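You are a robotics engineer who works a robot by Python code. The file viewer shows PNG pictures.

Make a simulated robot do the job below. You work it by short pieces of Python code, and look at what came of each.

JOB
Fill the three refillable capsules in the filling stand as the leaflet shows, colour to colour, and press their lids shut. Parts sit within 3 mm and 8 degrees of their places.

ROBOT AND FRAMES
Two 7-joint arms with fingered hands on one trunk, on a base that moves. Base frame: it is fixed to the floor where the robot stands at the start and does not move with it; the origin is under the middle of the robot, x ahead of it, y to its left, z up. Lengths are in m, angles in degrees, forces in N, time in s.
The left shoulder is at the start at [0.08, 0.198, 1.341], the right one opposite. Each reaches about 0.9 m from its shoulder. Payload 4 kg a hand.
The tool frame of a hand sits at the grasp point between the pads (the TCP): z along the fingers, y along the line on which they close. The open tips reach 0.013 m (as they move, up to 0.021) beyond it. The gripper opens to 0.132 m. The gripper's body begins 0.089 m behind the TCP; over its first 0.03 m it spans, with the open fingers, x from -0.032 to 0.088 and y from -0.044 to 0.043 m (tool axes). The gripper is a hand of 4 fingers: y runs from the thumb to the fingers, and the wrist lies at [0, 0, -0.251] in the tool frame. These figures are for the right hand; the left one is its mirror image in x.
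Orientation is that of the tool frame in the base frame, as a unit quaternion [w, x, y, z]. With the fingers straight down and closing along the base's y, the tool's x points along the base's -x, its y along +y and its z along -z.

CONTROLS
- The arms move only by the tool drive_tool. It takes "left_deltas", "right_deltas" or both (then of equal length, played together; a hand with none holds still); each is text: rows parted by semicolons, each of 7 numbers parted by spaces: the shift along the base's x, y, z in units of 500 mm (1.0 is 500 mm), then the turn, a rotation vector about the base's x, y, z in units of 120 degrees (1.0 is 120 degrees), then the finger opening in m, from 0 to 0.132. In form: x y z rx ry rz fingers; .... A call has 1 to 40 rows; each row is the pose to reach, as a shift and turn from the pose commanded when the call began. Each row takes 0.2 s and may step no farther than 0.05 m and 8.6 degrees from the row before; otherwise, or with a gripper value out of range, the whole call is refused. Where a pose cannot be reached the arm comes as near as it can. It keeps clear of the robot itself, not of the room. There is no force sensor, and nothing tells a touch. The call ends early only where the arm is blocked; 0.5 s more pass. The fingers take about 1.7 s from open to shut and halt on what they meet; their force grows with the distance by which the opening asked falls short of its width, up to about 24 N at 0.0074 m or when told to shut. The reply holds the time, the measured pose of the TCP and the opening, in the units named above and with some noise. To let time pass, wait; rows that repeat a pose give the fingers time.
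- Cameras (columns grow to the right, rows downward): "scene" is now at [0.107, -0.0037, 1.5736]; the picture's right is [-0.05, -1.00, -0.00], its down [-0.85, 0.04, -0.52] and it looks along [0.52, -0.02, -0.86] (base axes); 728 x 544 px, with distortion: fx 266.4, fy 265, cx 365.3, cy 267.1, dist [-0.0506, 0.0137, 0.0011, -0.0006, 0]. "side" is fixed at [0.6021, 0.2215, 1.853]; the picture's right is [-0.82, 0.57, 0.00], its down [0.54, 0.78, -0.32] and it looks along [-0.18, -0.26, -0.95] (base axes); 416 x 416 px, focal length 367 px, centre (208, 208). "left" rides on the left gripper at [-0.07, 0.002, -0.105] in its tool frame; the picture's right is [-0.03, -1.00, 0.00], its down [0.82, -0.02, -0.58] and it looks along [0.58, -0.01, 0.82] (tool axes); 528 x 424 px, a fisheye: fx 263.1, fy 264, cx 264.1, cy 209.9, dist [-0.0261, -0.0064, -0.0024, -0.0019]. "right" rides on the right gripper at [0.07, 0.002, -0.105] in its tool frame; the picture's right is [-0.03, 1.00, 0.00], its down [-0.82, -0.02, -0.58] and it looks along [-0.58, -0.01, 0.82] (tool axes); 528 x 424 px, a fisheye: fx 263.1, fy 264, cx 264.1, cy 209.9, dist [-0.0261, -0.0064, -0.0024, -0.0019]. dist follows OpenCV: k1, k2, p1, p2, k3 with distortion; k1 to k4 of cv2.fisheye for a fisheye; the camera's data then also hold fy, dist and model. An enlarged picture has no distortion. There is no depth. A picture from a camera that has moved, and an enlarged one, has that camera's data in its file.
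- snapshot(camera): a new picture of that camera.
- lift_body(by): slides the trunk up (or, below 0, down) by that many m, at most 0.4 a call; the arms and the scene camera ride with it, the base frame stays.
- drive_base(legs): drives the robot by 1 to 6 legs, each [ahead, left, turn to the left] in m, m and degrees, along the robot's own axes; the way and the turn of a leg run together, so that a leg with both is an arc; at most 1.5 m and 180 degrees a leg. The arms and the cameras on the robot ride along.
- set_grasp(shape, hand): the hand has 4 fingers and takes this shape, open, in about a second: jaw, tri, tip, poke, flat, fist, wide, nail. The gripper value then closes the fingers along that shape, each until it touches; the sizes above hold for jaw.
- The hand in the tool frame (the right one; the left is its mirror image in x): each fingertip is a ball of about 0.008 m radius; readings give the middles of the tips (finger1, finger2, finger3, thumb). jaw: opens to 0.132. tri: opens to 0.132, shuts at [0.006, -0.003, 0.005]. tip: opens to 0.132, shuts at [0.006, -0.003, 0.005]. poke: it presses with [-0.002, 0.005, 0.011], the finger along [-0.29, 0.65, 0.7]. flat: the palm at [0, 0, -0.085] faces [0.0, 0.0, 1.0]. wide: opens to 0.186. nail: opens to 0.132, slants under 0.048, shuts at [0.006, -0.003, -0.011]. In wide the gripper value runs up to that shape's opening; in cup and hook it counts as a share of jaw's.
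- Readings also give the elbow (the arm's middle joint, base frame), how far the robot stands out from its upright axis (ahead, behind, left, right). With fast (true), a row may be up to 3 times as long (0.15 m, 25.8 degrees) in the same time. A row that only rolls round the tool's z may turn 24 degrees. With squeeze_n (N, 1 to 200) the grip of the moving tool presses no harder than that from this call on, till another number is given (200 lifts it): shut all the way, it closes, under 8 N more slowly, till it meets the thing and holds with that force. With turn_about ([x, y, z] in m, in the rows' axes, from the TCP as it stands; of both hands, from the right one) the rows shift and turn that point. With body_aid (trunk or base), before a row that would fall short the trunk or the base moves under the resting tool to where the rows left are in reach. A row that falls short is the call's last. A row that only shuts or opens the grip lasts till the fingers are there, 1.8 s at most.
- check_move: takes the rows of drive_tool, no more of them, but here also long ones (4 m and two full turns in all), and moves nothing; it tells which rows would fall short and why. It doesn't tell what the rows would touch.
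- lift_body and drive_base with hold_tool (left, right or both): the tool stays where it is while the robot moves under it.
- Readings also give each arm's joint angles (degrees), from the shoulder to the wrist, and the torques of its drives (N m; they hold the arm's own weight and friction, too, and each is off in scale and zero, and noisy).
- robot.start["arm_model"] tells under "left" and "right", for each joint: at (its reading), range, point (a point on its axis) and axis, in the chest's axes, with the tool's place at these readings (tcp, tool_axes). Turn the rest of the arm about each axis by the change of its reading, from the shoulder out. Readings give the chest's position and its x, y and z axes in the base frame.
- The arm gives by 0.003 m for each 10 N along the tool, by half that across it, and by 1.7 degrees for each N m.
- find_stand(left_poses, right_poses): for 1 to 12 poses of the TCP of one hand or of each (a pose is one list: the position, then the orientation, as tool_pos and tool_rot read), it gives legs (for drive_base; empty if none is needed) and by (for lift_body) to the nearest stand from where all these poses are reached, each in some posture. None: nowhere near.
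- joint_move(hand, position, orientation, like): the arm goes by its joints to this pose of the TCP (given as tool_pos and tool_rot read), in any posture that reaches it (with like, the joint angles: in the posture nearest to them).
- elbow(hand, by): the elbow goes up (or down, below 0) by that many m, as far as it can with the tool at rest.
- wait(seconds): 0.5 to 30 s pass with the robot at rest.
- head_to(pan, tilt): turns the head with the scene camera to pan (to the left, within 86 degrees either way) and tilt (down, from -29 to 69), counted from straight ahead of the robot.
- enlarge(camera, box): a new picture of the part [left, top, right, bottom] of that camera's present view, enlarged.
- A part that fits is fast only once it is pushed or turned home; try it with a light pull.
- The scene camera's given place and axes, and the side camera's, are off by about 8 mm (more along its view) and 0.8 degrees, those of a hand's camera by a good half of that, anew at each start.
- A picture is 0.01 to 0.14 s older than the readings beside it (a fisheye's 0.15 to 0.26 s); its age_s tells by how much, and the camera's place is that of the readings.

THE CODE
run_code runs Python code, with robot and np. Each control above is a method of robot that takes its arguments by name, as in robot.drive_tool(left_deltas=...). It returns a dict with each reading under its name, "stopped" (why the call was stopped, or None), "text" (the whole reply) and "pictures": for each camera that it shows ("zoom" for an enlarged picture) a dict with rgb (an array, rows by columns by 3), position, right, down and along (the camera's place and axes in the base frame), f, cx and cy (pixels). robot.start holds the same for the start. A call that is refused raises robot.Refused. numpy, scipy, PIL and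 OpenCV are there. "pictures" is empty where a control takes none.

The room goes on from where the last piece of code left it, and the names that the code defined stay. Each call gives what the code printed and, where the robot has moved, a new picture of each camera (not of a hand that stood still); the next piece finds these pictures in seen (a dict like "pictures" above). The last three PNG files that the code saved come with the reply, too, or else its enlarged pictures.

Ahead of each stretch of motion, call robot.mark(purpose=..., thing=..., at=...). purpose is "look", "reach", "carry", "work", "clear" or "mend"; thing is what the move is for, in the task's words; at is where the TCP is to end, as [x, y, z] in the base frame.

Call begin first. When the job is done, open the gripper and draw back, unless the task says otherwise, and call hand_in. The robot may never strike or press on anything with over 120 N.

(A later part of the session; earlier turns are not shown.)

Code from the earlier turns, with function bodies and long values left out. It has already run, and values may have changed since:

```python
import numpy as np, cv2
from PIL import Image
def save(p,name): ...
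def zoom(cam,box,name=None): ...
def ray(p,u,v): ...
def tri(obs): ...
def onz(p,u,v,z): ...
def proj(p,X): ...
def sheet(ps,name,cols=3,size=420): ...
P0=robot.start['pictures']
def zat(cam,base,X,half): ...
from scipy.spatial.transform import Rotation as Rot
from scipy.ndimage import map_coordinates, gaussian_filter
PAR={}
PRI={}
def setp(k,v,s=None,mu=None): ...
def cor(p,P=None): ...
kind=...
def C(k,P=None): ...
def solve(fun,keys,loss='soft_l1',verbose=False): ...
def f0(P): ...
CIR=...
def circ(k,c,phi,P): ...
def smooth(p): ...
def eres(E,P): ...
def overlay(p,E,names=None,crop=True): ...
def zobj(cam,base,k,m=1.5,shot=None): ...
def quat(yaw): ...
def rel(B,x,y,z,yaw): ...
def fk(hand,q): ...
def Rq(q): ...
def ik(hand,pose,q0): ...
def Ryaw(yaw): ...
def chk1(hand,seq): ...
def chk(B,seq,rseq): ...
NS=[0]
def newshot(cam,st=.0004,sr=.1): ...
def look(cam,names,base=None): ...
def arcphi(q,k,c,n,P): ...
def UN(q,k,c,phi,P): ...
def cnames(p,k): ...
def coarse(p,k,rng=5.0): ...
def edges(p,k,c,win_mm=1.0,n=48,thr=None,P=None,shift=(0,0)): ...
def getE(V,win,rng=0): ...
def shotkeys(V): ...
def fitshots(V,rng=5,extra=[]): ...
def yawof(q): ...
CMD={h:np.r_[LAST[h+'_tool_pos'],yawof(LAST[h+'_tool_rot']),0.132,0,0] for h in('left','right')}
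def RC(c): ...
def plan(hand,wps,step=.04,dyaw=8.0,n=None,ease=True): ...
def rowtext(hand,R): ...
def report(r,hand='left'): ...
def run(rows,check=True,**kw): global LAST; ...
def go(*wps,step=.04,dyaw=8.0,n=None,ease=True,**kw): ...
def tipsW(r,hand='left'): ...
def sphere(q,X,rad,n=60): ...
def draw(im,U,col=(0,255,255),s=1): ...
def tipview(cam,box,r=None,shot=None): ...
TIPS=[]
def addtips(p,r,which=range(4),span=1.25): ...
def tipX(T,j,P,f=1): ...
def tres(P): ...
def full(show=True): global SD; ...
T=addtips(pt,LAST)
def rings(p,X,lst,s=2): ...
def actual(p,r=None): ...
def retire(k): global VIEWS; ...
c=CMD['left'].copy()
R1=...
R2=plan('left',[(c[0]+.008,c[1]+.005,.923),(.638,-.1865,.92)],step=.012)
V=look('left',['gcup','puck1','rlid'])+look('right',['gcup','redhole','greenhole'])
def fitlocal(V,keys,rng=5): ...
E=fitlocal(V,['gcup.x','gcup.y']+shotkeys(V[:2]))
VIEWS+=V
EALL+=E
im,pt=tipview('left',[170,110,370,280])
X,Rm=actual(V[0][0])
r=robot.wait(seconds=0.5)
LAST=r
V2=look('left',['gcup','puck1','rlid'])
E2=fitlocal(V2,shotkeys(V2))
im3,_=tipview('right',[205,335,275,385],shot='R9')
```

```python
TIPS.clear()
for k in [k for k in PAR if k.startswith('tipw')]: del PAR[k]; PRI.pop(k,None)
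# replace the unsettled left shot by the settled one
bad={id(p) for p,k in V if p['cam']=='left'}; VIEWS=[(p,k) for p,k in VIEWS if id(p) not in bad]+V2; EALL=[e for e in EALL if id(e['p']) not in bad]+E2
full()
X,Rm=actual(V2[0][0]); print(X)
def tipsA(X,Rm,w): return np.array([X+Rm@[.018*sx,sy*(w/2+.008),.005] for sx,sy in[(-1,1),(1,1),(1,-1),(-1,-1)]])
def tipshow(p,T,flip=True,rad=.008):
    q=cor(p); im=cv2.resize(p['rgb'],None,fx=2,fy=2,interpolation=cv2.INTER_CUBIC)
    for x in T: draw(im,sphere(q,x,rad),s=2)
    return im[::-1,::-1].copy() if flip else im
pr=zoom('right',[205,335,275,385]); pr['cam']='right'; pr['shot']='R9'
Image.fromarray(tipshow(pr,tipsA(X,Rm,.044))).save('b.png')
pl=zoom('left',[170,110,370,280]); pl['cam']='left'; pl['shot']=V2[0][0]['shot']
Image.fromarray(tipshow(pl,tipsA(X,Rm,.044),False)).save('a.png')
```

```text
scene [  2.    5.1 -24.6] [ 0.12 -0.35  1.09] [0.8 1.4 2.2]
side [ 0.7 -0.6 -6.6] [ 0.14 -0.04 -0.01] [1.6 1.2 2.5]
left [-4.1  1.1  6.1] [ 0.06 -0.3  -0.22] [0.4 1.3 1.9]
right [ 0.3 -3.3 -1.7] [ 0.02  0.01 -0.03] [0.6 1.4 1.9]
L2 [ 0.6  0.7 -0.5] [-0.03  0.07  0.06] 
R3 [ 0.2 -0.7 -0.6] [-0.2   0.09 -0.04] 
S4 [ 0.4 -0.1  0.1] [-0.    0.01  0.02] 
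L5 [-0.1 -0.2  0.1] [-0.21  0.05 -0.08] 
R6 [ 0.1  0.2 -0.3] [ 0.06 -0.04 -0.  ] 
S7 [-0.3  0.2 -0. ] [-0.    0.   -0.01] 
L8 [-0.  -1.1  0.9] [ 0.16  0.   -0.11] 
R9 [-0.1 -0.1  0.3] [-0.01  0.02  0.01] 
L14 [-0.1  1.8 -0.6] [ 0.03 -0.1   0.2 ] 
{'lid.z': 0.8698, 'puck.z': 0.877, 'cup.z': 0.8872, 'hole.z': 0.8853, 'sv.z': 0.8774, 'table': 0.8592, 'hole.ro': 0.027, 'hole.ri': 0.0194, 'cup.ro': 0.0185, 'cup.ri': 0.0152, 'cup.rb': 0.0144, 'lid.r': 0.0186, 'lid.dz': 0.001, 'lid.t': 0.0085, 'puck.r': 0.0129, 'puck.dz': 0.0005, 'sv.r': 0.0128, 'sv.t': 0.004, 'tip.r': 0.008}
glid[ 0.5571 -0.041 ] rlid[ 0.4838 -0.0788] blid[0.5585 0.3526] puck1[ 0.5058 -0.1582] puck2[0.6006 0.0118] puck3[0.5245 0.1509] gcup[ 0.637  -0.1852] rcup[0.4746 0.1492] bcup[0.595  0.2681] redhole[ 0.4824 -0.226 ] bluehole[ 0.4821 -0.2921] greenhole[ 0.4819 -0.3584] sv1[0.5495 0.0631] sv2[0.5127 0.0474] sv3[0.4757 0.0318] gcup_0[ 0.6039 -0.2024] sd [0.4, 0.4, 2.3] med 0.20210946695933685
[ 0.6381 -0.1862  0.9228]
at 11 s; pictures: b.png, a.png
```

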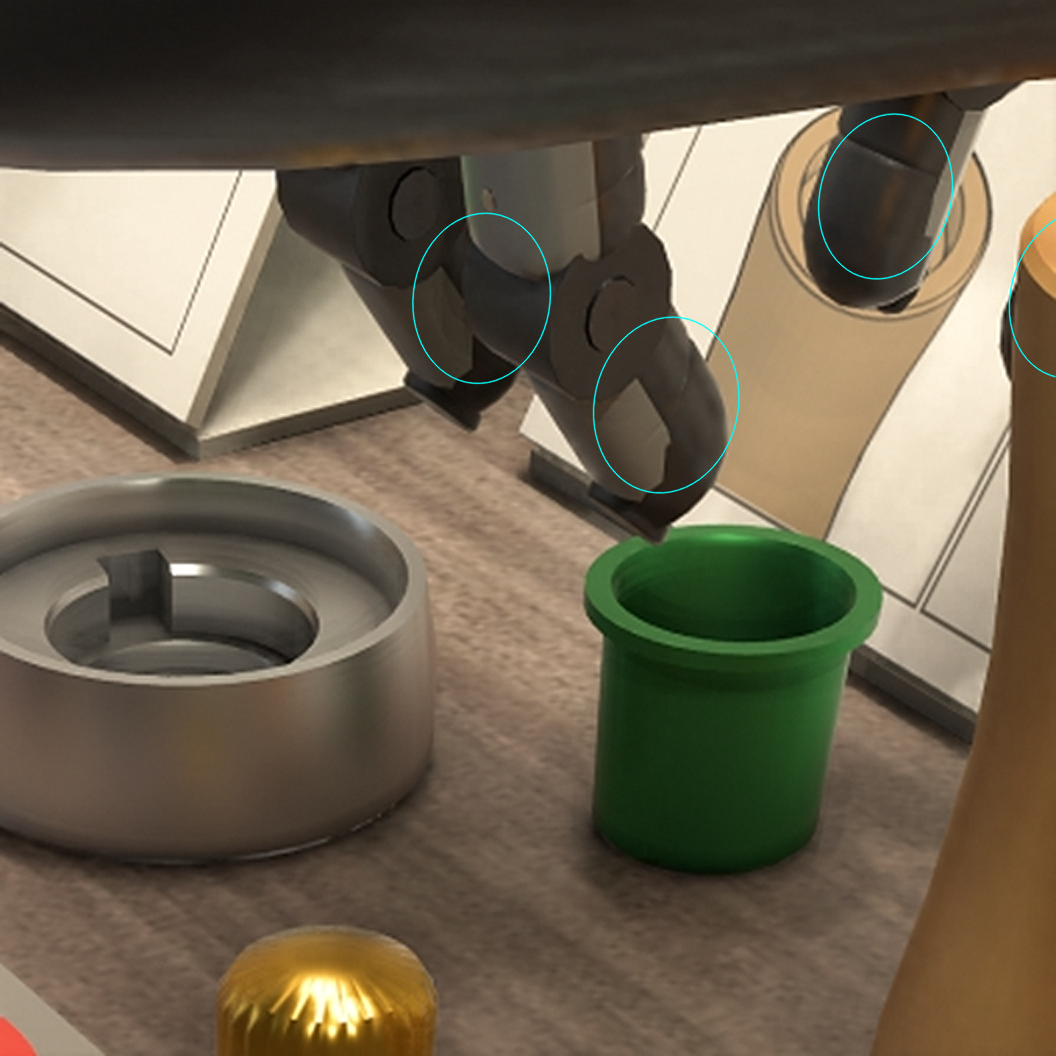

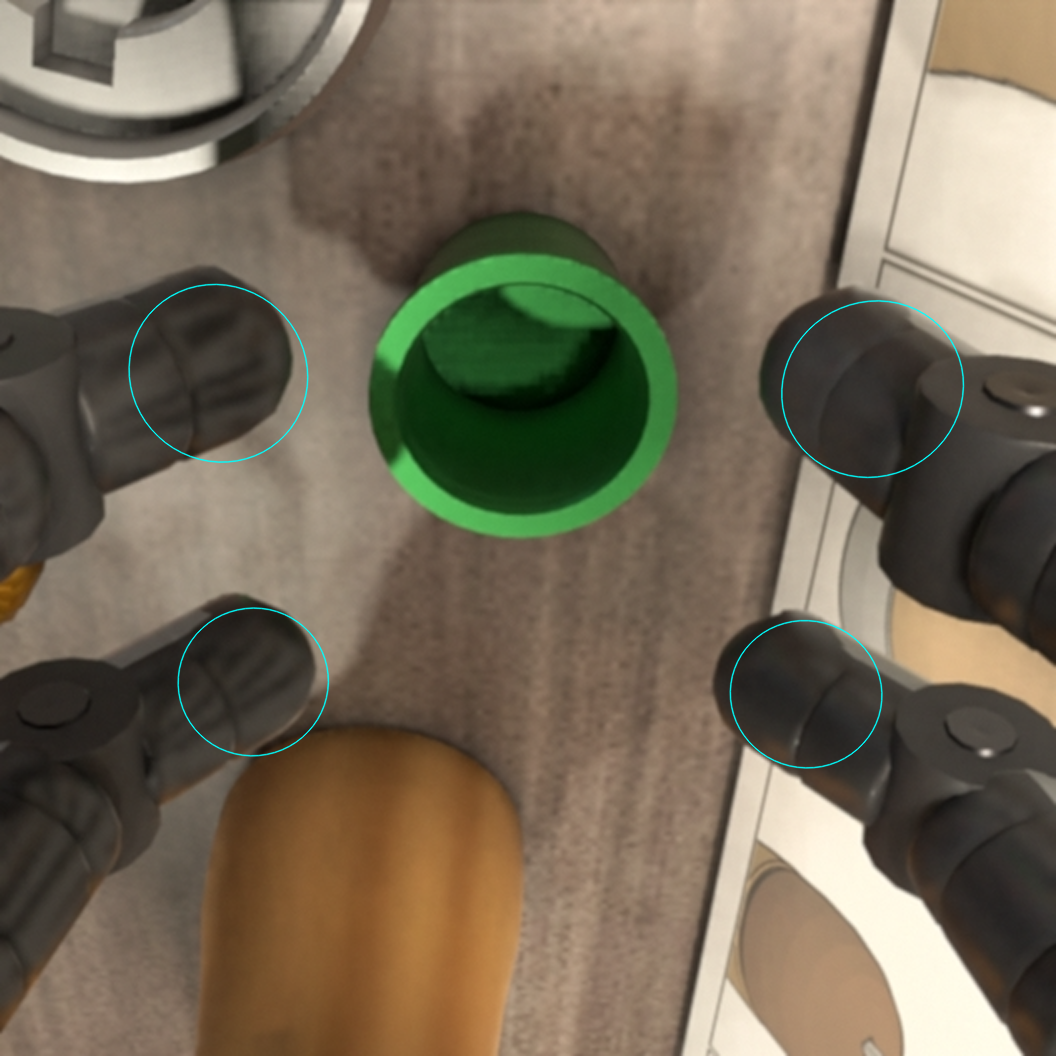

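```python
def warp_to(p,b):
    H,W=p['rgb'].shape[:2]; u,v=np.meshgrid(np.arange(W)+.5,np.arange(H)+.5)
    D=((u-p['cx'])/p['f'])[...,None]*np.array(p['right'])+((v-p['cy'])/p['f'])[...,None]*np.array(p['down'])+np.array(p['along'])
    U=proj(b,D.reshape(-1,3)+np.array(b['position'])).reshape(H,W,2).astype(np.float32)-.5
    return cv2.remap(b['rgb'],U[...,0],U[...,1],cv2.INTER_CUBIC)
def shift(a,b):
    A=gaussian_filter(a.astype(np.float32).mean(2),3);B=gaussian_filter(b.astype(np.float32).mean(2),3); w=cv2.createHanningWindow(A.shape[::-1],cv2.CV_32F)
    M=np.eye(2,3,dtype=np.float32); cv2.findTransformECC(A,B,M,cv2.MOTION_TRANSLATION); return M[:,2]
b=robot.snapshot(camera='left')['pictures']['left']
for box in ([170,100,370,270],[170,110,370,280],[180,130,360,290],[220,110,320,210],[50,90,130,170]):
    p=zoom('left',box); print(box,p['f'],p['cx'],p['cy'],shift(p['rgb'],warp_to(p,b))/p['f']*263)
T0=T['p']; print(T0['f'],T0['cx'],T0['cy'])
p=zoom('left',[170,100,370,270]); sheet([T0['rgb'],p['rgb'],((T0['rgb'].astype(int)+p['rgb'])//2).astype(np.uint8)],'a.png',3,528)
```

```text
[170, 100, 370, 270] 611.8 246.2 333.8 [-0.1268 -0.1276]
[170, 110, 370, 280] 620.0 246.2 306.1 [-0.1684 -0.1764]
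[180, 130, 360, 290] 711.8 244.9 263.4 [-0.2339 -0.3615]
[220, 110, 320, 210] 1296.5 231.7 527.1 [-0.211  -0.1247]
[50, 90, 130, 170] 767.8 965.2 598.3 [0.0268 0.0133]
611.8 246.2 333.8
at 11 s; pictures: a.png
```

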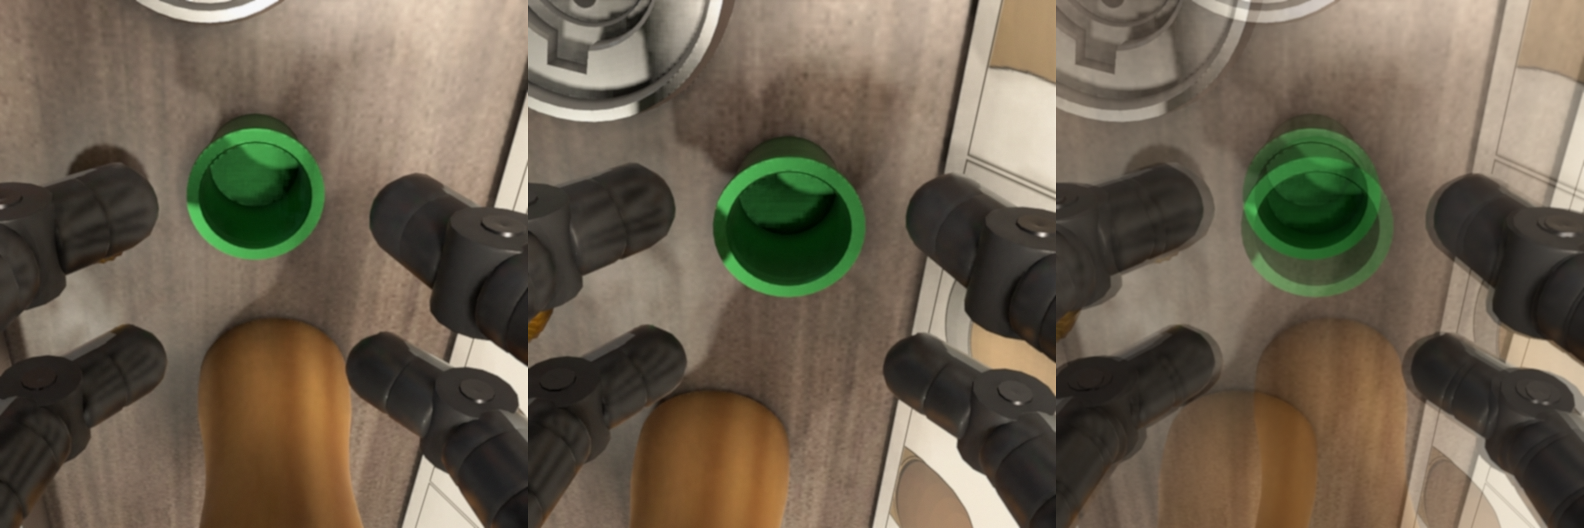

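```python
def camintool(p,pos,R):
    Rc=np.stack([p['right'],p['down'],p['along']],1); return R.T@(np.array(p['position'])-pos),R.T@Rc
for p,pos,R in [(P0['left'],np.array(robot.start['left_tool_pos']),Rq(robot.start['left_tool_rot']).as_matrix()),(T['p'],T['pos'],T['R']),(V2[0][0],np.array(LAST['left_tool_pos']),Rq(LAST['left_tool_rot']).as_matrix()),(pl,np.array(LAST['left_tool_pos']),Rq(LAST['left_tool_rot']).as_matrix())]:
    a,b_=camintool(p,pos,R); print(a,b_.T.ravel())
print(T['p']['position'],pl['position'],LAST['left_tool_rot'])
for s in sorted({p['shot'] for p,k in VIEWS if p['cam']=='left'}):
    p=[p for p,k in VIEWS if p['shot']==s][0]; print(s,p['position'],cor(p)['position'],p['age_s'])
```

```text
[-0.0692  0.0037 -0.1046] [-0.0279 -0.9996  0.      0.8156 -0.0227 -0.5782  0.578  -0.0162  0.8159]
[-0.0701  0.0013 -0.1063] [-0.0237 -0.9998 -0.0016  0.8144 -0.0184 -0.58    0.5799 -0.0151  0.8146]
[-0.071   0.0014 -0.1049] [-0.0231 -0.9997  0.0002  0.8162 -0.0189 -0.5774  0.5772 -0.0132  0.8164]
[-0.071   0.0014 -0.1049] [-0.0231 -0.9997  0.0002  0.8162 -0.0189 -0.5774  0.5772 -0.0132  0.8164]
[ 0.6041 -0.1335  1.0482] [ 0.6364 -0.1143  1.0262] [-0.001, 0.709, -0.705, 0.0]
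L14 [ 0.6364 -0.1143  1.0262] [ 0.6324 -0.12    1.0234] 0.212
L2 [0.4467 0.0997 1.0922] [0.442  0.1031 1.0887] 0.208
L5 [ 0.4982 -0.1143  1.0927] [ 0.4948 -0.1093  1.0882] 0.235
L8 [ 0.6041 -0.1335  1.0482] [ 0.6001 -0.1376  1.0425] 0.218
at 11 s; pictures: none, as the robot has not moved
```

```python
TC=np.array([-.070,.002,-.105]); RCn=np.array([[-.025,-.9997,0],[.8154,-.020,-.5785],[.5784,-.0147,.8156]]).T; U_,_,V_=np.linalg.svd(RCn); RCn=U_@V_
def Rof(p):
    R=np.stack([p['right'],p['down'],p['along']],1); U,_,Vt=np.linalg.svd(R); return U@Vt
def nomtool(p):
    R=Rof(p)@RCn.T; return np.array(p['position'])-R@TC,R
def actual(p,P=None):
    a=cor(p,P); b=cor(dict(p,shot=None),P); M=Rof(a)@Rof(b).T; X,R=nomtool(p)
    return a['position']+M@(X-b['position']),M@R
for k in list(PRI):
    if k[0] in 'SLR' and k[1].isdigit() and int(k[1:].split('.')[0])>3: PRI[k]=(0,.0008 if '.t' in k else np.radians(.12))
def newshot(cam,st=.0008,sr=.12):
    NS[0]+=1; s=f'{cam[0].upper()}{NS[0]}'
    for i in range(3): setp(f'{s}.t{i}',0,st); setp(f'{s}.r{i}',0,np.radians(sr))
    return s
def addtips2(p,w):
    X,R=nomtool(p); q=Rot.from_matrix(R).as_quat()
    return addtips(p,{'left_width':w,'left_tool_pos':X,'left_tool_rot':[q[3],q[0],q[1],q[2]]})
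addtips2(T0,.04); addtips2(pl,.044); full(); print(np.round(np.abs(tres(PAR)).mean()*.4,2),PAR['tipw0'],PAR['tipw1'])
X,Rm=actual(V2[0][0]); print(X,CMD['left'][:3],LAST['left_tool_pos'])
sheet([tipshow(pr,tipsA(X,Rm,.044)),tipshow(pl,tipsA(X,Rm,.044),False)],'a.png',2,780)
```

```text
scene [  1.7   5.6 -22.4] [ 0.13 -0.3   1.16] [1.  1.  1.6]
side [-0.4 -0.2 -4.2] [ 0.14 -0.03  0.08] [1.7 1.  2. ]
left [-2.8  0.6  7.8] [ 0.05 -0.33 -0.05] [0.2 0.2 0.6]
right [ 0.3 -4.1 -0.3] [ 0.03 -0.04  0.04] [0.8 0.9 0.9]
L2 [ 0.  -0.3 -1. ] [ 0.08  0.04 -0.04] 
R3 [ 0.  -0.5 -0.3] [-0.2   0.08 -0.03] 
S4 [ 0.7 -0.2  0.1] [-0.02 -0.    0.02] 
L5 [-0.9 -1.2 -0.5] [-0.2   0.03 -0.19] 
R6 [ 0.2  0.4 -0.2] [ 0.09 -0.07  0.  ] 
S7 [-0.4  0.6 -0.1] [ 0.02  0.01 -0.  ] 
L8 [-0.8 -1.2  1.1] [ 0.12 -0.07 -0.22] 
R9 [-0.2 -0.4  0.3] [-0.01  0.03  0.01] 
L14 [-1.1  2.1 -0.4] [ 0.08 -0.09  0.13] 
{'lid.z': 0.8682, 'puck.z': 0.8754, 'cup.z': 0.8855, 'hole.z': 0.8837, 'sv.z': 0.8758, 'table': 0.8575, 'hole.ro': 0.027, 'hole.ri': 0.0194, 'cup.ro': 0.0185, 'cup.ri': 0.0152, 'cup.rb': 0.0144, 'lid.r': 0.0186, 'lid.dz': 0.001, 'lid.t': 0.0085, 'puck.r': 0.0129, 'puck.dz': 0.0005, 'sv.r': 0.0128, 'sv.t': 0.004, 'tip.r': 0.0086}
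glid[ 0.5577 -0.0417] rlid[ 0.4843 -0.0794] blid[0.5596 0.3515] puck1[ 0.5062 -0.1588] puck2[0.6012 0.0109] puck3[0.5254 0.15  ] gcup[ 0.6372 -0.186 ] rcup[0.4754 0.1484] bcup[0.596 0.267] redhole[ 0.4828 -0.2265] bluehole[ 0.4824 -0.2926] greenhole[ 0.482  -0.3588] sv1[0.5503 0.0623] sv2[0.5134 0.0467] sv3[0.4764 0.0311] gcup_0[ 0.6042 -0.2031] sd [0.6, 0.7, 0.9] med 0.20091268874678417
0.35 0.02851407906405741 0.03040766997536898
[ 0.6375 -0.1854  0.9225] [ 0.638  -0.1865  0.92  ] [0.6383, -0.1851, 0.9212]
at 11 s; pictures: a.png
```

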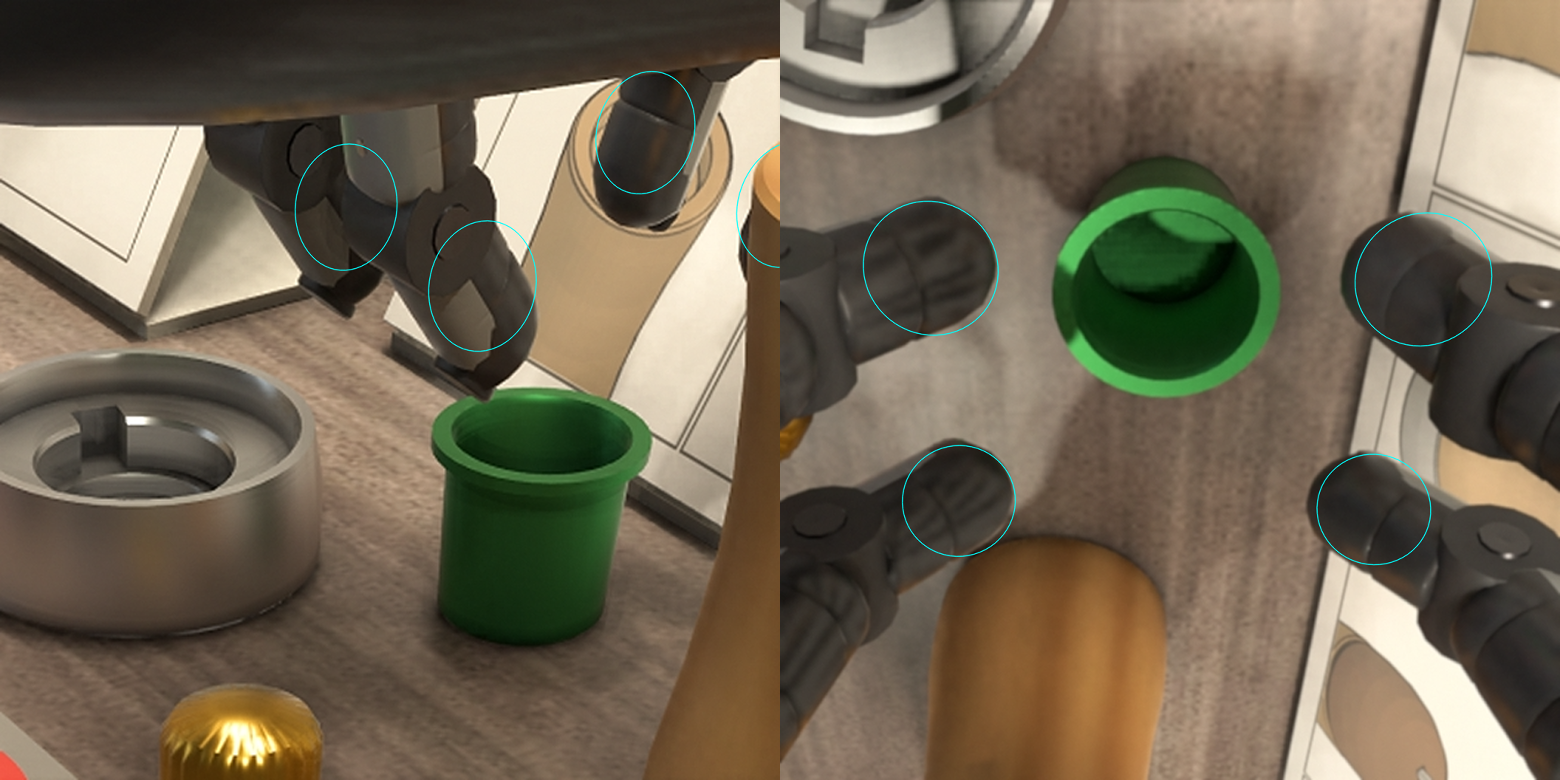

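```python
TIPS.clear()
for k in [k for k in PAR if k.startswith('tipw')]: del PAR[k]; PRI.pop(k,None)
pz=V2[0][0]
def tres(P): return np.array([(actual(pz,P)[0][2]-P['cup.z']-.0325)/.0003])
full()
X,Rm=actual(pz); print(X,CMD['left'][:3],LAST['left_tool_pos'])
sheet([tipshow(pr,tipsA(X,Rm,.044)),tipshow(pl,tipsA(X,Rm,.044),False)],'a.png',2,780)
```

```text
scene [  1.7   3.6 -25.6] [ 0.13 -0.35  1.08] [1.2 1.  1.9]
side [ 0.6 -1.3 -7.6] [ 0.14 -0.05 -0.01] [1.7 1.  2.3]
left [-3.9  2.5  3.8] [ 0.06 -0.29 -0.21] [0.6 0.6 0.5]
right [ 0.5 -1.4 -3.4] [ 0.03  0.01 -0.03] [0.9 0.8 1. ]
L2 [ 0.7  0.4 -0.3] [-0.02  0.06  0.05] 
R3 [ 0.1 -0.7 -0.6] [-0.2   0.09 -0.03] 
S4 [ 0.7 -0.3  0.1] [-0.02 -0.01  0.02] 
L5 [-0.4 -0.5  0.2] [-0.23  0.05 -0.09] 
R6 [ 0.4  0.3 -0.4] [ 0.09 -0.06 -0.  ] 
S7 [-0.4  0.6 -0.1] [ 0.02  0.01 -0.  ] 
L8 [-0.  -1.3  1.1] [ 0.13 -0.04 -0.13] 
R9 [-0.5  0.1  0.5] [-0.01  0.03  0.01] 
L14 [-0.3  1.9 -0.4] [ 0.08 -0.07  0.21] 
{'lid.z': 0.8725, 'puck.z': 0.8797, 'cup.z': 0.8899, 'hole.z': 0.888, 'sv.z': 0.8801, 'table': 0.8619, 'hole.ro': 0.027, 'hole.ri': 0.0193, 'cup.ro': 0.0185, 'cup.ri': 0.0152, 'cup.rb': 0.0144, 'lid.r': 0.0186, 'lid.dz': 0.001, 'lid.t': 0.0085, 'puck.r': 0.0129, 'puck.dz': 0.0005, 'sv.r': 0.0128, 'sv.t': 0.004, 'tip.r': 0.008}
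glid[ 0.5572 -0.041 ] rlid[ 0.484  -0.0788] blid[0.5586 0.3519] puck1[ 0.506  -0.1581] puck2[0.6006 0.0116] puck3[0.5247 0.1505] gcup[ 0.637  -0.1851] rcup[0.4748 0.1488] bcup[0.595  0.2675] redhole[ 0.4827 -0.2258] bluehole[ 0.4824 -0.2918] greenhole[ 0.4821 -0.358 ] sv1[0.5497 0.0629] sv2[0.5129 0.0472] sv3[0.476  0.0316] gcup_0[ 0.604  -0.2022] sd [0.7, 0.7, 0.6] med 0.20168438642214565
[ 0.6384 -0.1852  0.9224] [ 0.638  -0.1865  0.92  ] [0.6383, -0.1851, 0.9212]
at 11 s; pictures: a.png
```

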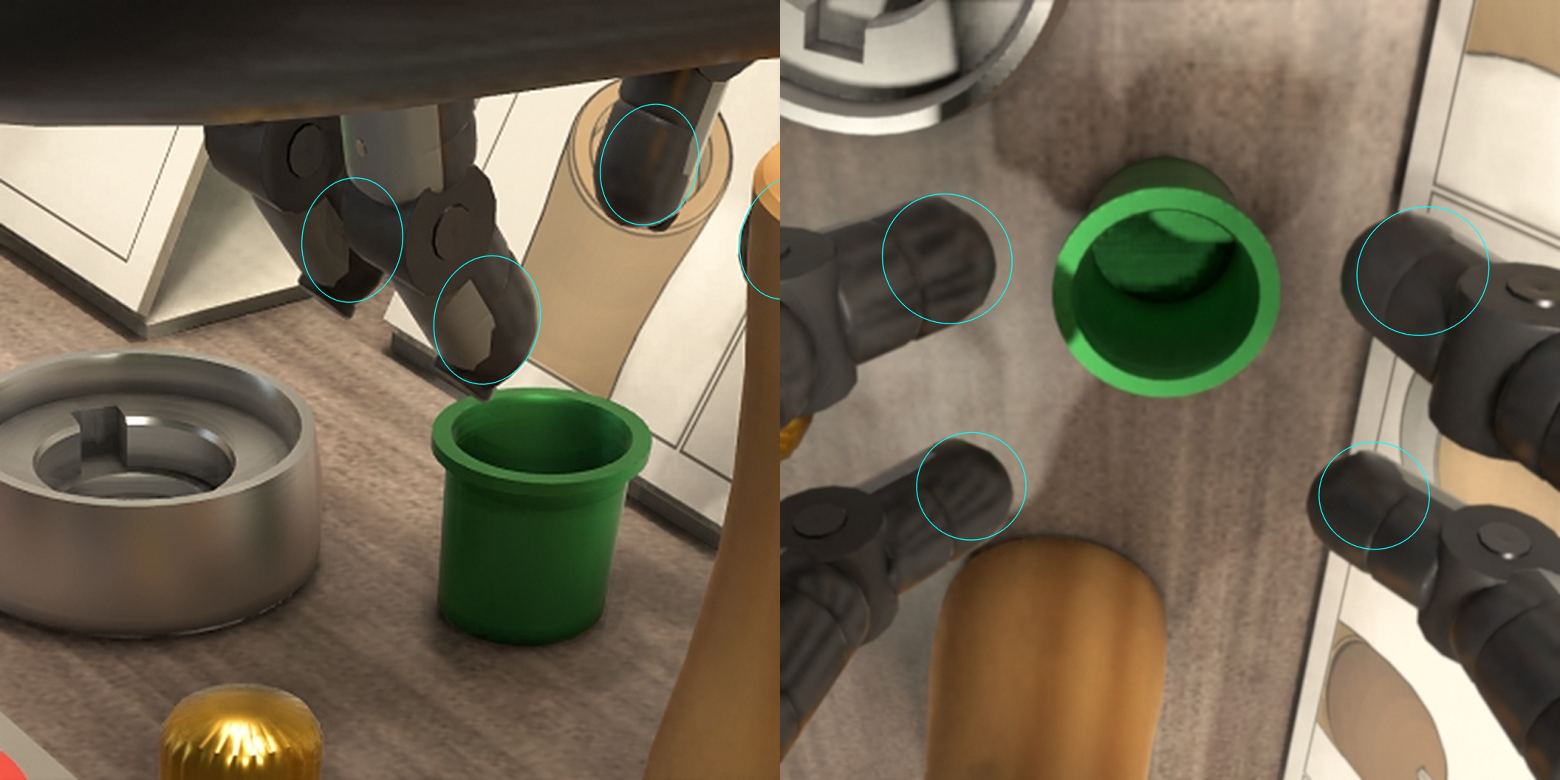

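```python
c=CMD['left']; tgt=c[:3]+[0.0002,0.0008,-.0295]
robot.mark(purpose='reach',thing='green capsule',at=tgt.tolist())
r=go(tuple(tgt),step=.005)
p=zoom('right',[205,325,275,380]); Image.fromarray(cv2.resize(p['rgb'],None,fx=1.5,fy=1.5)[::-1,::-1]).save('a.png')
```

```text
t 12.6 stopped None left cmd [ 0.6382 -0.1857  0.8905 90.      0.044 ] meas [0.6384, -0.1833, 0.8906] err mm [0.2 2.4 0.1] deg [ 0.08 -0.08  0.32] w 0.0431
  tips [[-0.0176, 0.0308, 0.0051], [0.0177, 0.0307, 0.0055], [0.0178, -0.0302, 0.0054], [-0.0172, -0.0294, 0.0047]] q [-14.9, 23.4, 34.9, 43.8, 134.4, 127.6, -17.2] tau [-1.65, 19.0, 13.5, 8.61, -0.03, -0.11, -0.05] chest [0.0443, -0.1074, 1.3269]
at 13 s; pictures: scene, left, side, a.png
```

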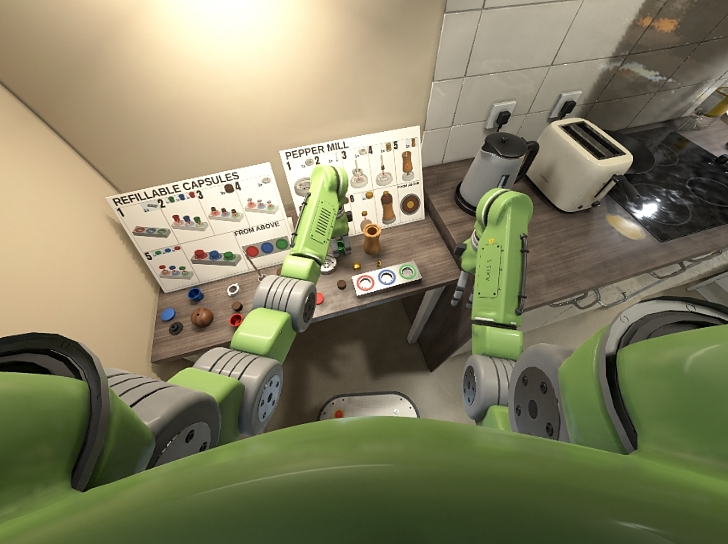

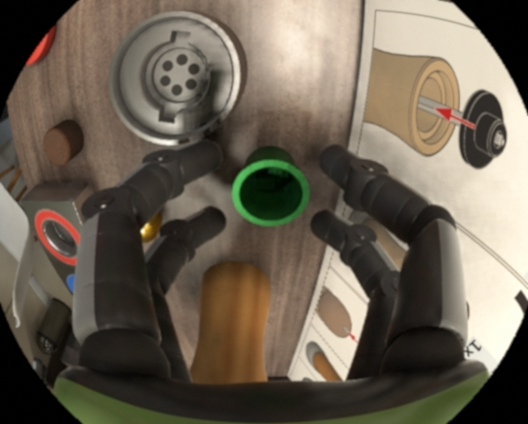

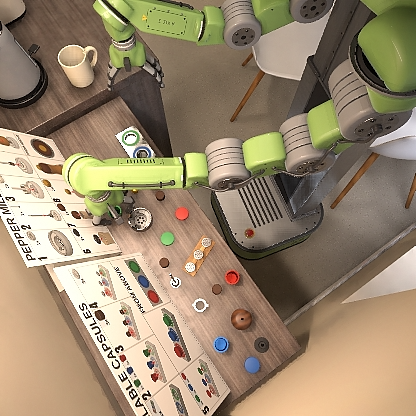

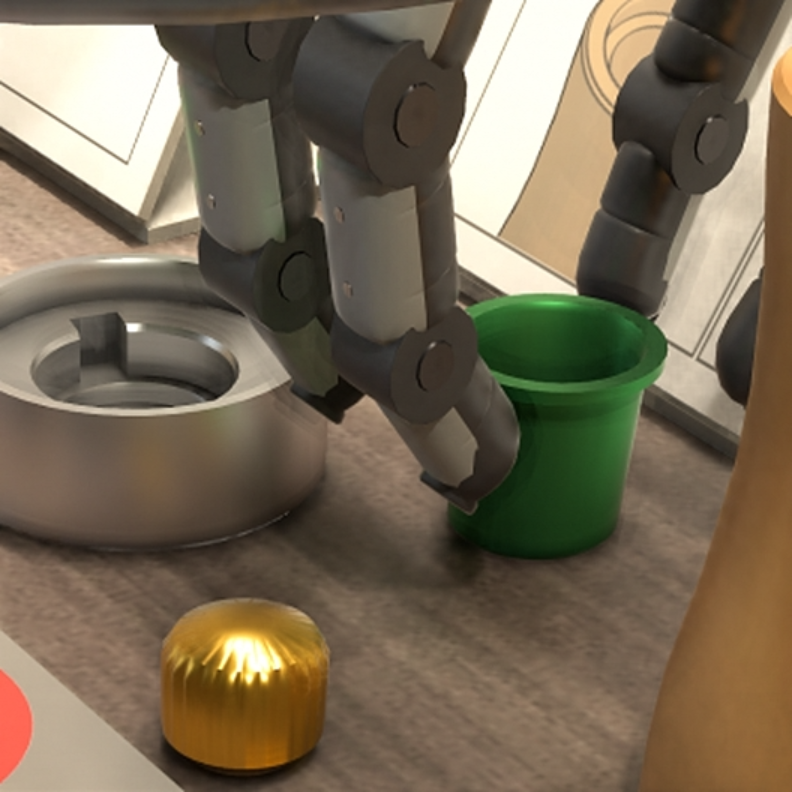

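```python
def grip(w,**kw):
    c=CMD['left'].copy(); c[4]=w; return run({'left':np.array([c])},check=False,**kw)
def zr(box,s=1.5,name='a.png'):
    p=zoom('right',box); im=cv2.resize(p['rgb'],None,fx=s,fy=s,interpolation=cv2.INTER_CUBIC)[::-1,::-1]
    if name: Image.fromarray(im).save(name)
    return im
r=grip(0,squeeze_n=8)
a=zr([205,325,275,380],name=None); p=zoom('left',[200,120,340,260]); sheet([a,p['rgb']],'a.png',2,760)
```

```text
t 14.1 stopped None left cmd [ 0.6382 -0.1857  0.8905 90.      0.    ] meas [0.6379, -0.183, 0.8918] err mm [-0.3  2.7  1.3] deg [ 0.08 -0.08  0.32] w 0.0151
  tips [[-0.0182, 0.0157, 0.0046], [0.0176, 0.0173, 0.0045], [0.0178, -0.0164, 0.0057], [-0.0193, -0.015, 0.0051]] q [-15.0, 23.2, 35.1, 43.9, 134.4, 127.7, -17.3] tau [-1.03, 19.68, 13.05, 8.62, 0.04, -0.29, 0.02] chest [0.0442, -0.1075, 1.3269]
at 14 s; pictures: scene, left, side, a.png
```

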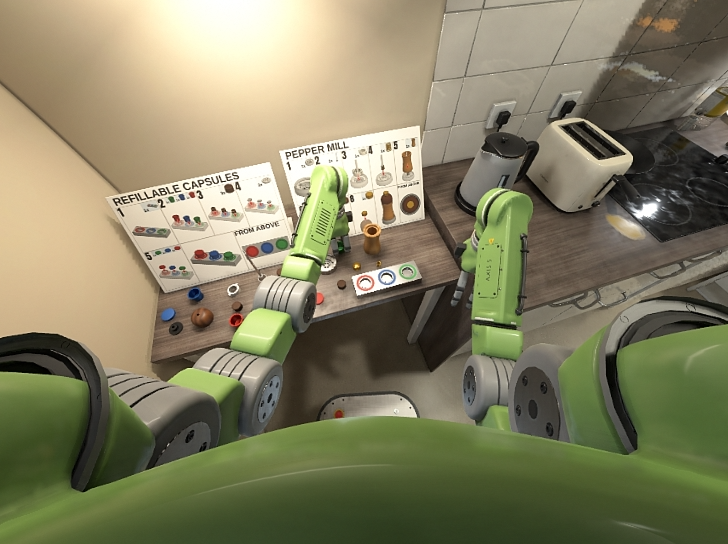

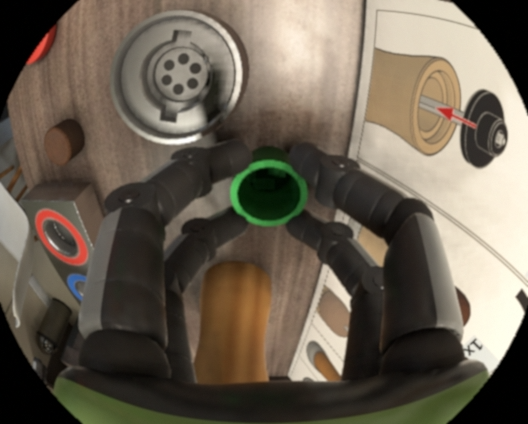

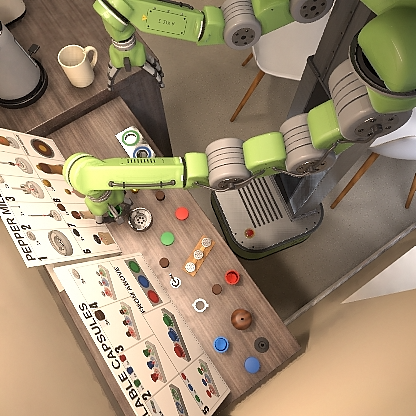

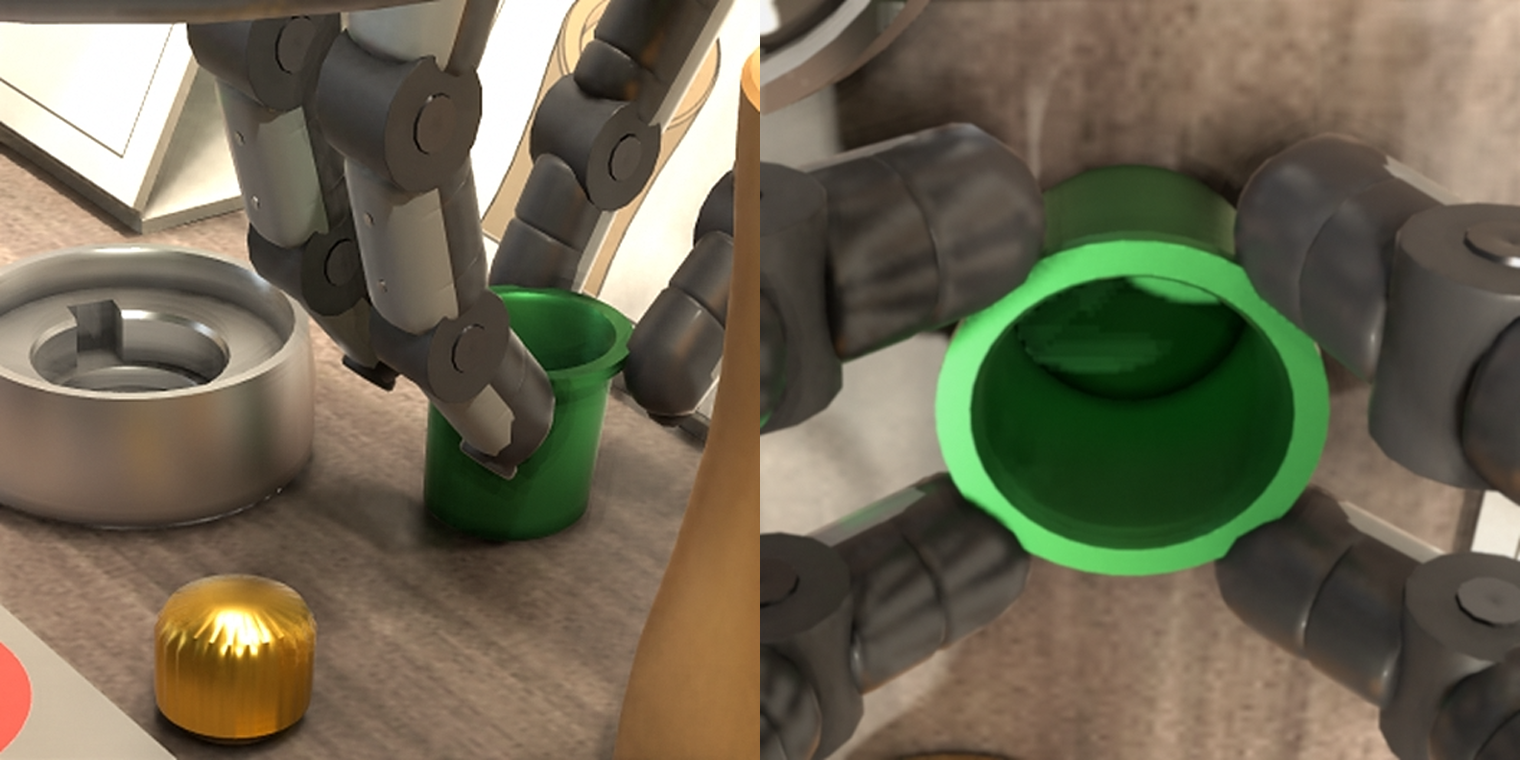

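```python
retire('gcup')
h=C('greenhole'); c=CMD['left']
robot.mark(purpose='carry',thing='green capsule',at=[float(h[0]),float(h[1]),.905])
r=go((c[0]-.002,c[1],.915,90),(.60,-.19,.945,98),(.51,-.25,.95,128),(h[0]+.001,h[1]+.003,.942,148),(h[0]+.001,h[1]-.001,.927,148),step=.035)
a=zr([195,240,305,350],name=None); p=zoom('left',[180,100,360,280]); sheet([a,p['rgb']],'a.png',2,760)
```

```text
t 16.8 stopped None left cmd [  0.4831  -0.359    0.927  148.       0.    ] meas [0.4794, -0.3582, 0.9289] err mm [-3.7  0.8  1.9] deg [0.06 0.22 0.06] w 0.0149
  tips [[-0.0178, 0.0149, 0.0041], [0.0186, 0.0153, 0.0059], [0.018, -0.015, 0.0039], [-0.018, -0.013, 0.0049]] q [-40.3, 25.7, 28.1, 55.9, 125.0, 141.6, 56.4] tau [-1.68, 19.21, 13.25, 8.47, 0.18, -0.15, -0.06] chest [0.0435, -0.1081, 1.3347]
at 17 s; pictures: scene, left, side, a.png
```

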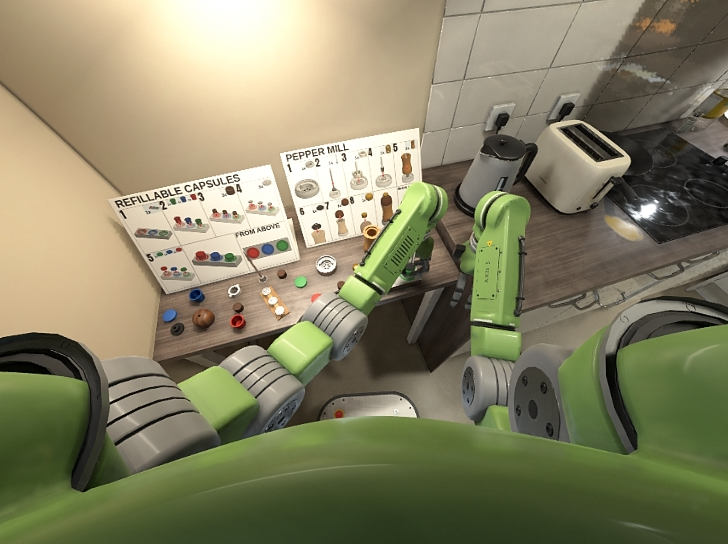

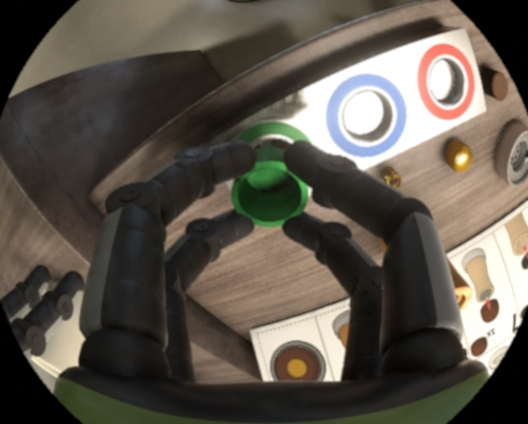

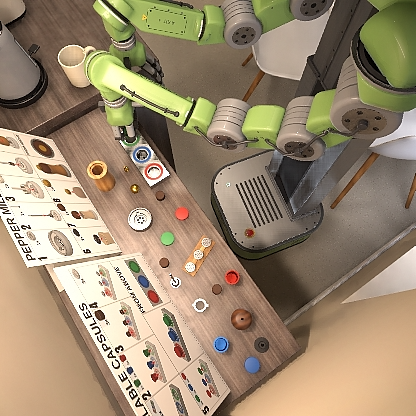

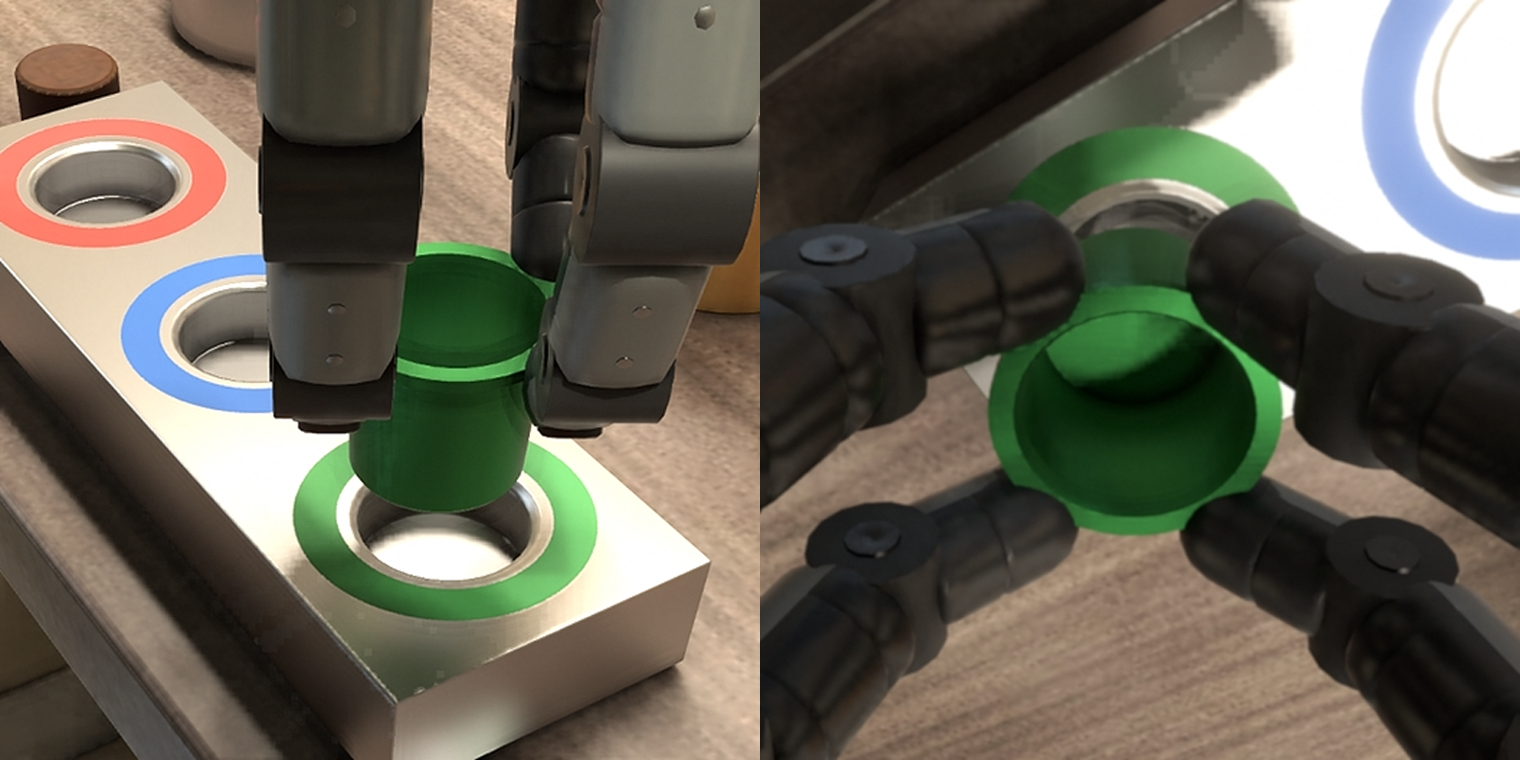

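```python
r=robot.wait(seconds=0.5); LAST=r; report(r); report(r,'right')
def axisR(k,P):
    return cv2.Rodrigues(np.array([P[k+'.tx'],P[k+'.ty'],0.]))[0] if k+'.tx' in P else np.eye(3)
def circ(k,c,phi,P):
    r,dz=CIR[kind[k]][c][0](P); L=np.stack([r*np.cos(phi),r*np.sin(phi),np.full(len(phi),dz)],1)
    return C(k,P)+(L@axisR(k,P).T if k+'.tx' in P else L)
edges0=edges
def edges(p,k,c,win_mm=1.0,**kw):
    e=edges0(p,k,c,win_mm,**kw)
    if len(e['phi']) and p.get('mask',True):
        if 'bl' not in p: p['bl']=gaussian_filter(p['rgb'].astype(np.float32),(1.5,1.5,0))
        ok=np.ones(len(e['phi']),bool); cols=[]
        for s in (-1,1):
            G=e['Q']+s*e['N']*max(3,.6*e['ppm']); v=np.stack([map_coordinates(p['bl'][...,j],[G[:,1]-.5,G[:,0]-.5],order=1,mode='nearest') for j in range(3)],1); cols.append(v)
        sat=[(v.max(1)-v.min(1))/(v.max(1)+5) for v in cols]; val=[v.max(1) for v in cols]
        if kind[k] in('cup','hole','lid'):
            col={'r':0,'g':1,'b':2}[k.replace('held','')[0]]
            def own(v): return (v[:,col]>1.22*np.delete(v,col,1).max(1)+2) if col else (v[:,0]>1.7*v[:,1:].max(1)+2)
            ok&=own(cols[0])|own(cols[1])
            if p.get('fing'):
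                for s_,v_,c_ in zip(sat,val,cols): ok&=~((s_<.3)&(v_<95)&~own(c_))
            if kind[k]=='hole': ok&=~(own(cols[0])&own(cols[1]))
        elif p.get('fing'):
            for s_,v_ in zip(sat,val): ok&=~((s_<.22)&(v_<85))
        for a in('phi','Q','N'): e[a]=e[a][ok]
    return e
def sethel(name,kd,X,tilt=4):
    kind[name]=kd
    for a,v in zip('xyz',X): setp(f'{name}.{a}',v,.005)
    for a in('tx','ty'): setp(f'{name}.{a}',0,np.radians(tilt))
    return [f'{name}.{a}' for a in('x','y','z','tx','ty')]
def lookf(cam,names):
    V=look(cam,names)
    for p,k in V: p['fing']=True
    return V
VL=lookf('left',['greenhole','bluehole','redhole']); VR=lookf('right',['greenhole','bluehole','redhole'])
EL=fitlocal(VL[1:],shotkeys(VL)); EL=fitlocal(VL,shotkeys(VL),1); ER=fitlocal(VR,shotkeys(VR))
X,Rm=actual(VL[0][0]); print('actual',X,Rm[:,2])
hk=sethel('heldg','cup',X+Rm@[0,0,.002])
def addheld(name,VL,VR):
    out=[]
    for V_ in (VL,VR):
        if not V_: continue
        cam=V_[0][0]['cam']; b=dict(robot.snapshot(camera=cam)['pictures'][cam],cam=cam,shot=V_[0][0]['shot']); p=zobj(cam,b,name,shot=b['shot']); p['fing']=True; out.append((p,name))
    return out
VH=addheld('heldg',VL,VR); EH=fitlocal(VH,hk,4)
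print('top',C('heldg'),'tilt',np.degrees([PAR['heldg.tx'],PAR['heldg.ty']]),'in tool',Rm.T@(C('heldg')-X))
bot=C('heldg')+axisR('heldg',PAR)@[0,0,-.028]; print('bottom - hole',bot-C('greenhole'))
sheet([overlay(p,EL+ER+EH) for p,k in VL+VR+VH],'a.png',4,380)
```

```text
t 17.3 stopped None left cmd [  0.4831  -0.359    0.927  148.       0.    ] meas [0.4793, -0.3586, 0.9289] err mm [-3.8  0.4  1.9] deg [-0.08  0.14 -0.05] w 0.0148
  tips [[-0.0178, 0.0149, 0.0041], [0.0186, 0.0153, 0.0059], [0.018, -0.015, 0.0039], [-0.018, -0.013, 0.0049]] q [-40.2, 25.6, 28.1, 56.1, 125.1, 141.5, 56.3] tau [-0.86, 19.12, 13.16, 8.45, 0.05, -0.11, -0.03] chest [0.0432, -0.1086, 1.3347]
t 17.3 stopped None right cmd [ 0.385 -0.47   0.96  60.     0.132] meas [0.3831, -0.4675, 0.9624] err mm [-1.9  2.5  2.4] deg [0.2  0.11 0.  ] w 0.1321
  tips [[0.0189, 0.074, 0.0044], [-0.0177, 0.0738, 0.0049], [-0.0183, -0.074, 0.0047], [0.0173, -0.0746, 0.0055]] q [12.8, -40.2, 92.7, 59.7, 120.8, 146.9, -55.2] tau [-0.25, 6.01, 12.7, 6.89, -0.06, 0.04, 0.08] chest [0.0432, -0.1086, 1.3347]
actual [ 0.4785 -0.3558  0.9303] [-0.0052 -0.002  -1.    ]
top [ 0.4784 -0.3581  0.9285] tilt [0.4428 0.7196] in tool [0.0012 0.002  0.0019]
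bottom - hole [-0.0041  0.0001  0.0125]
at 17 s; pictures: scene, side, a.png
```

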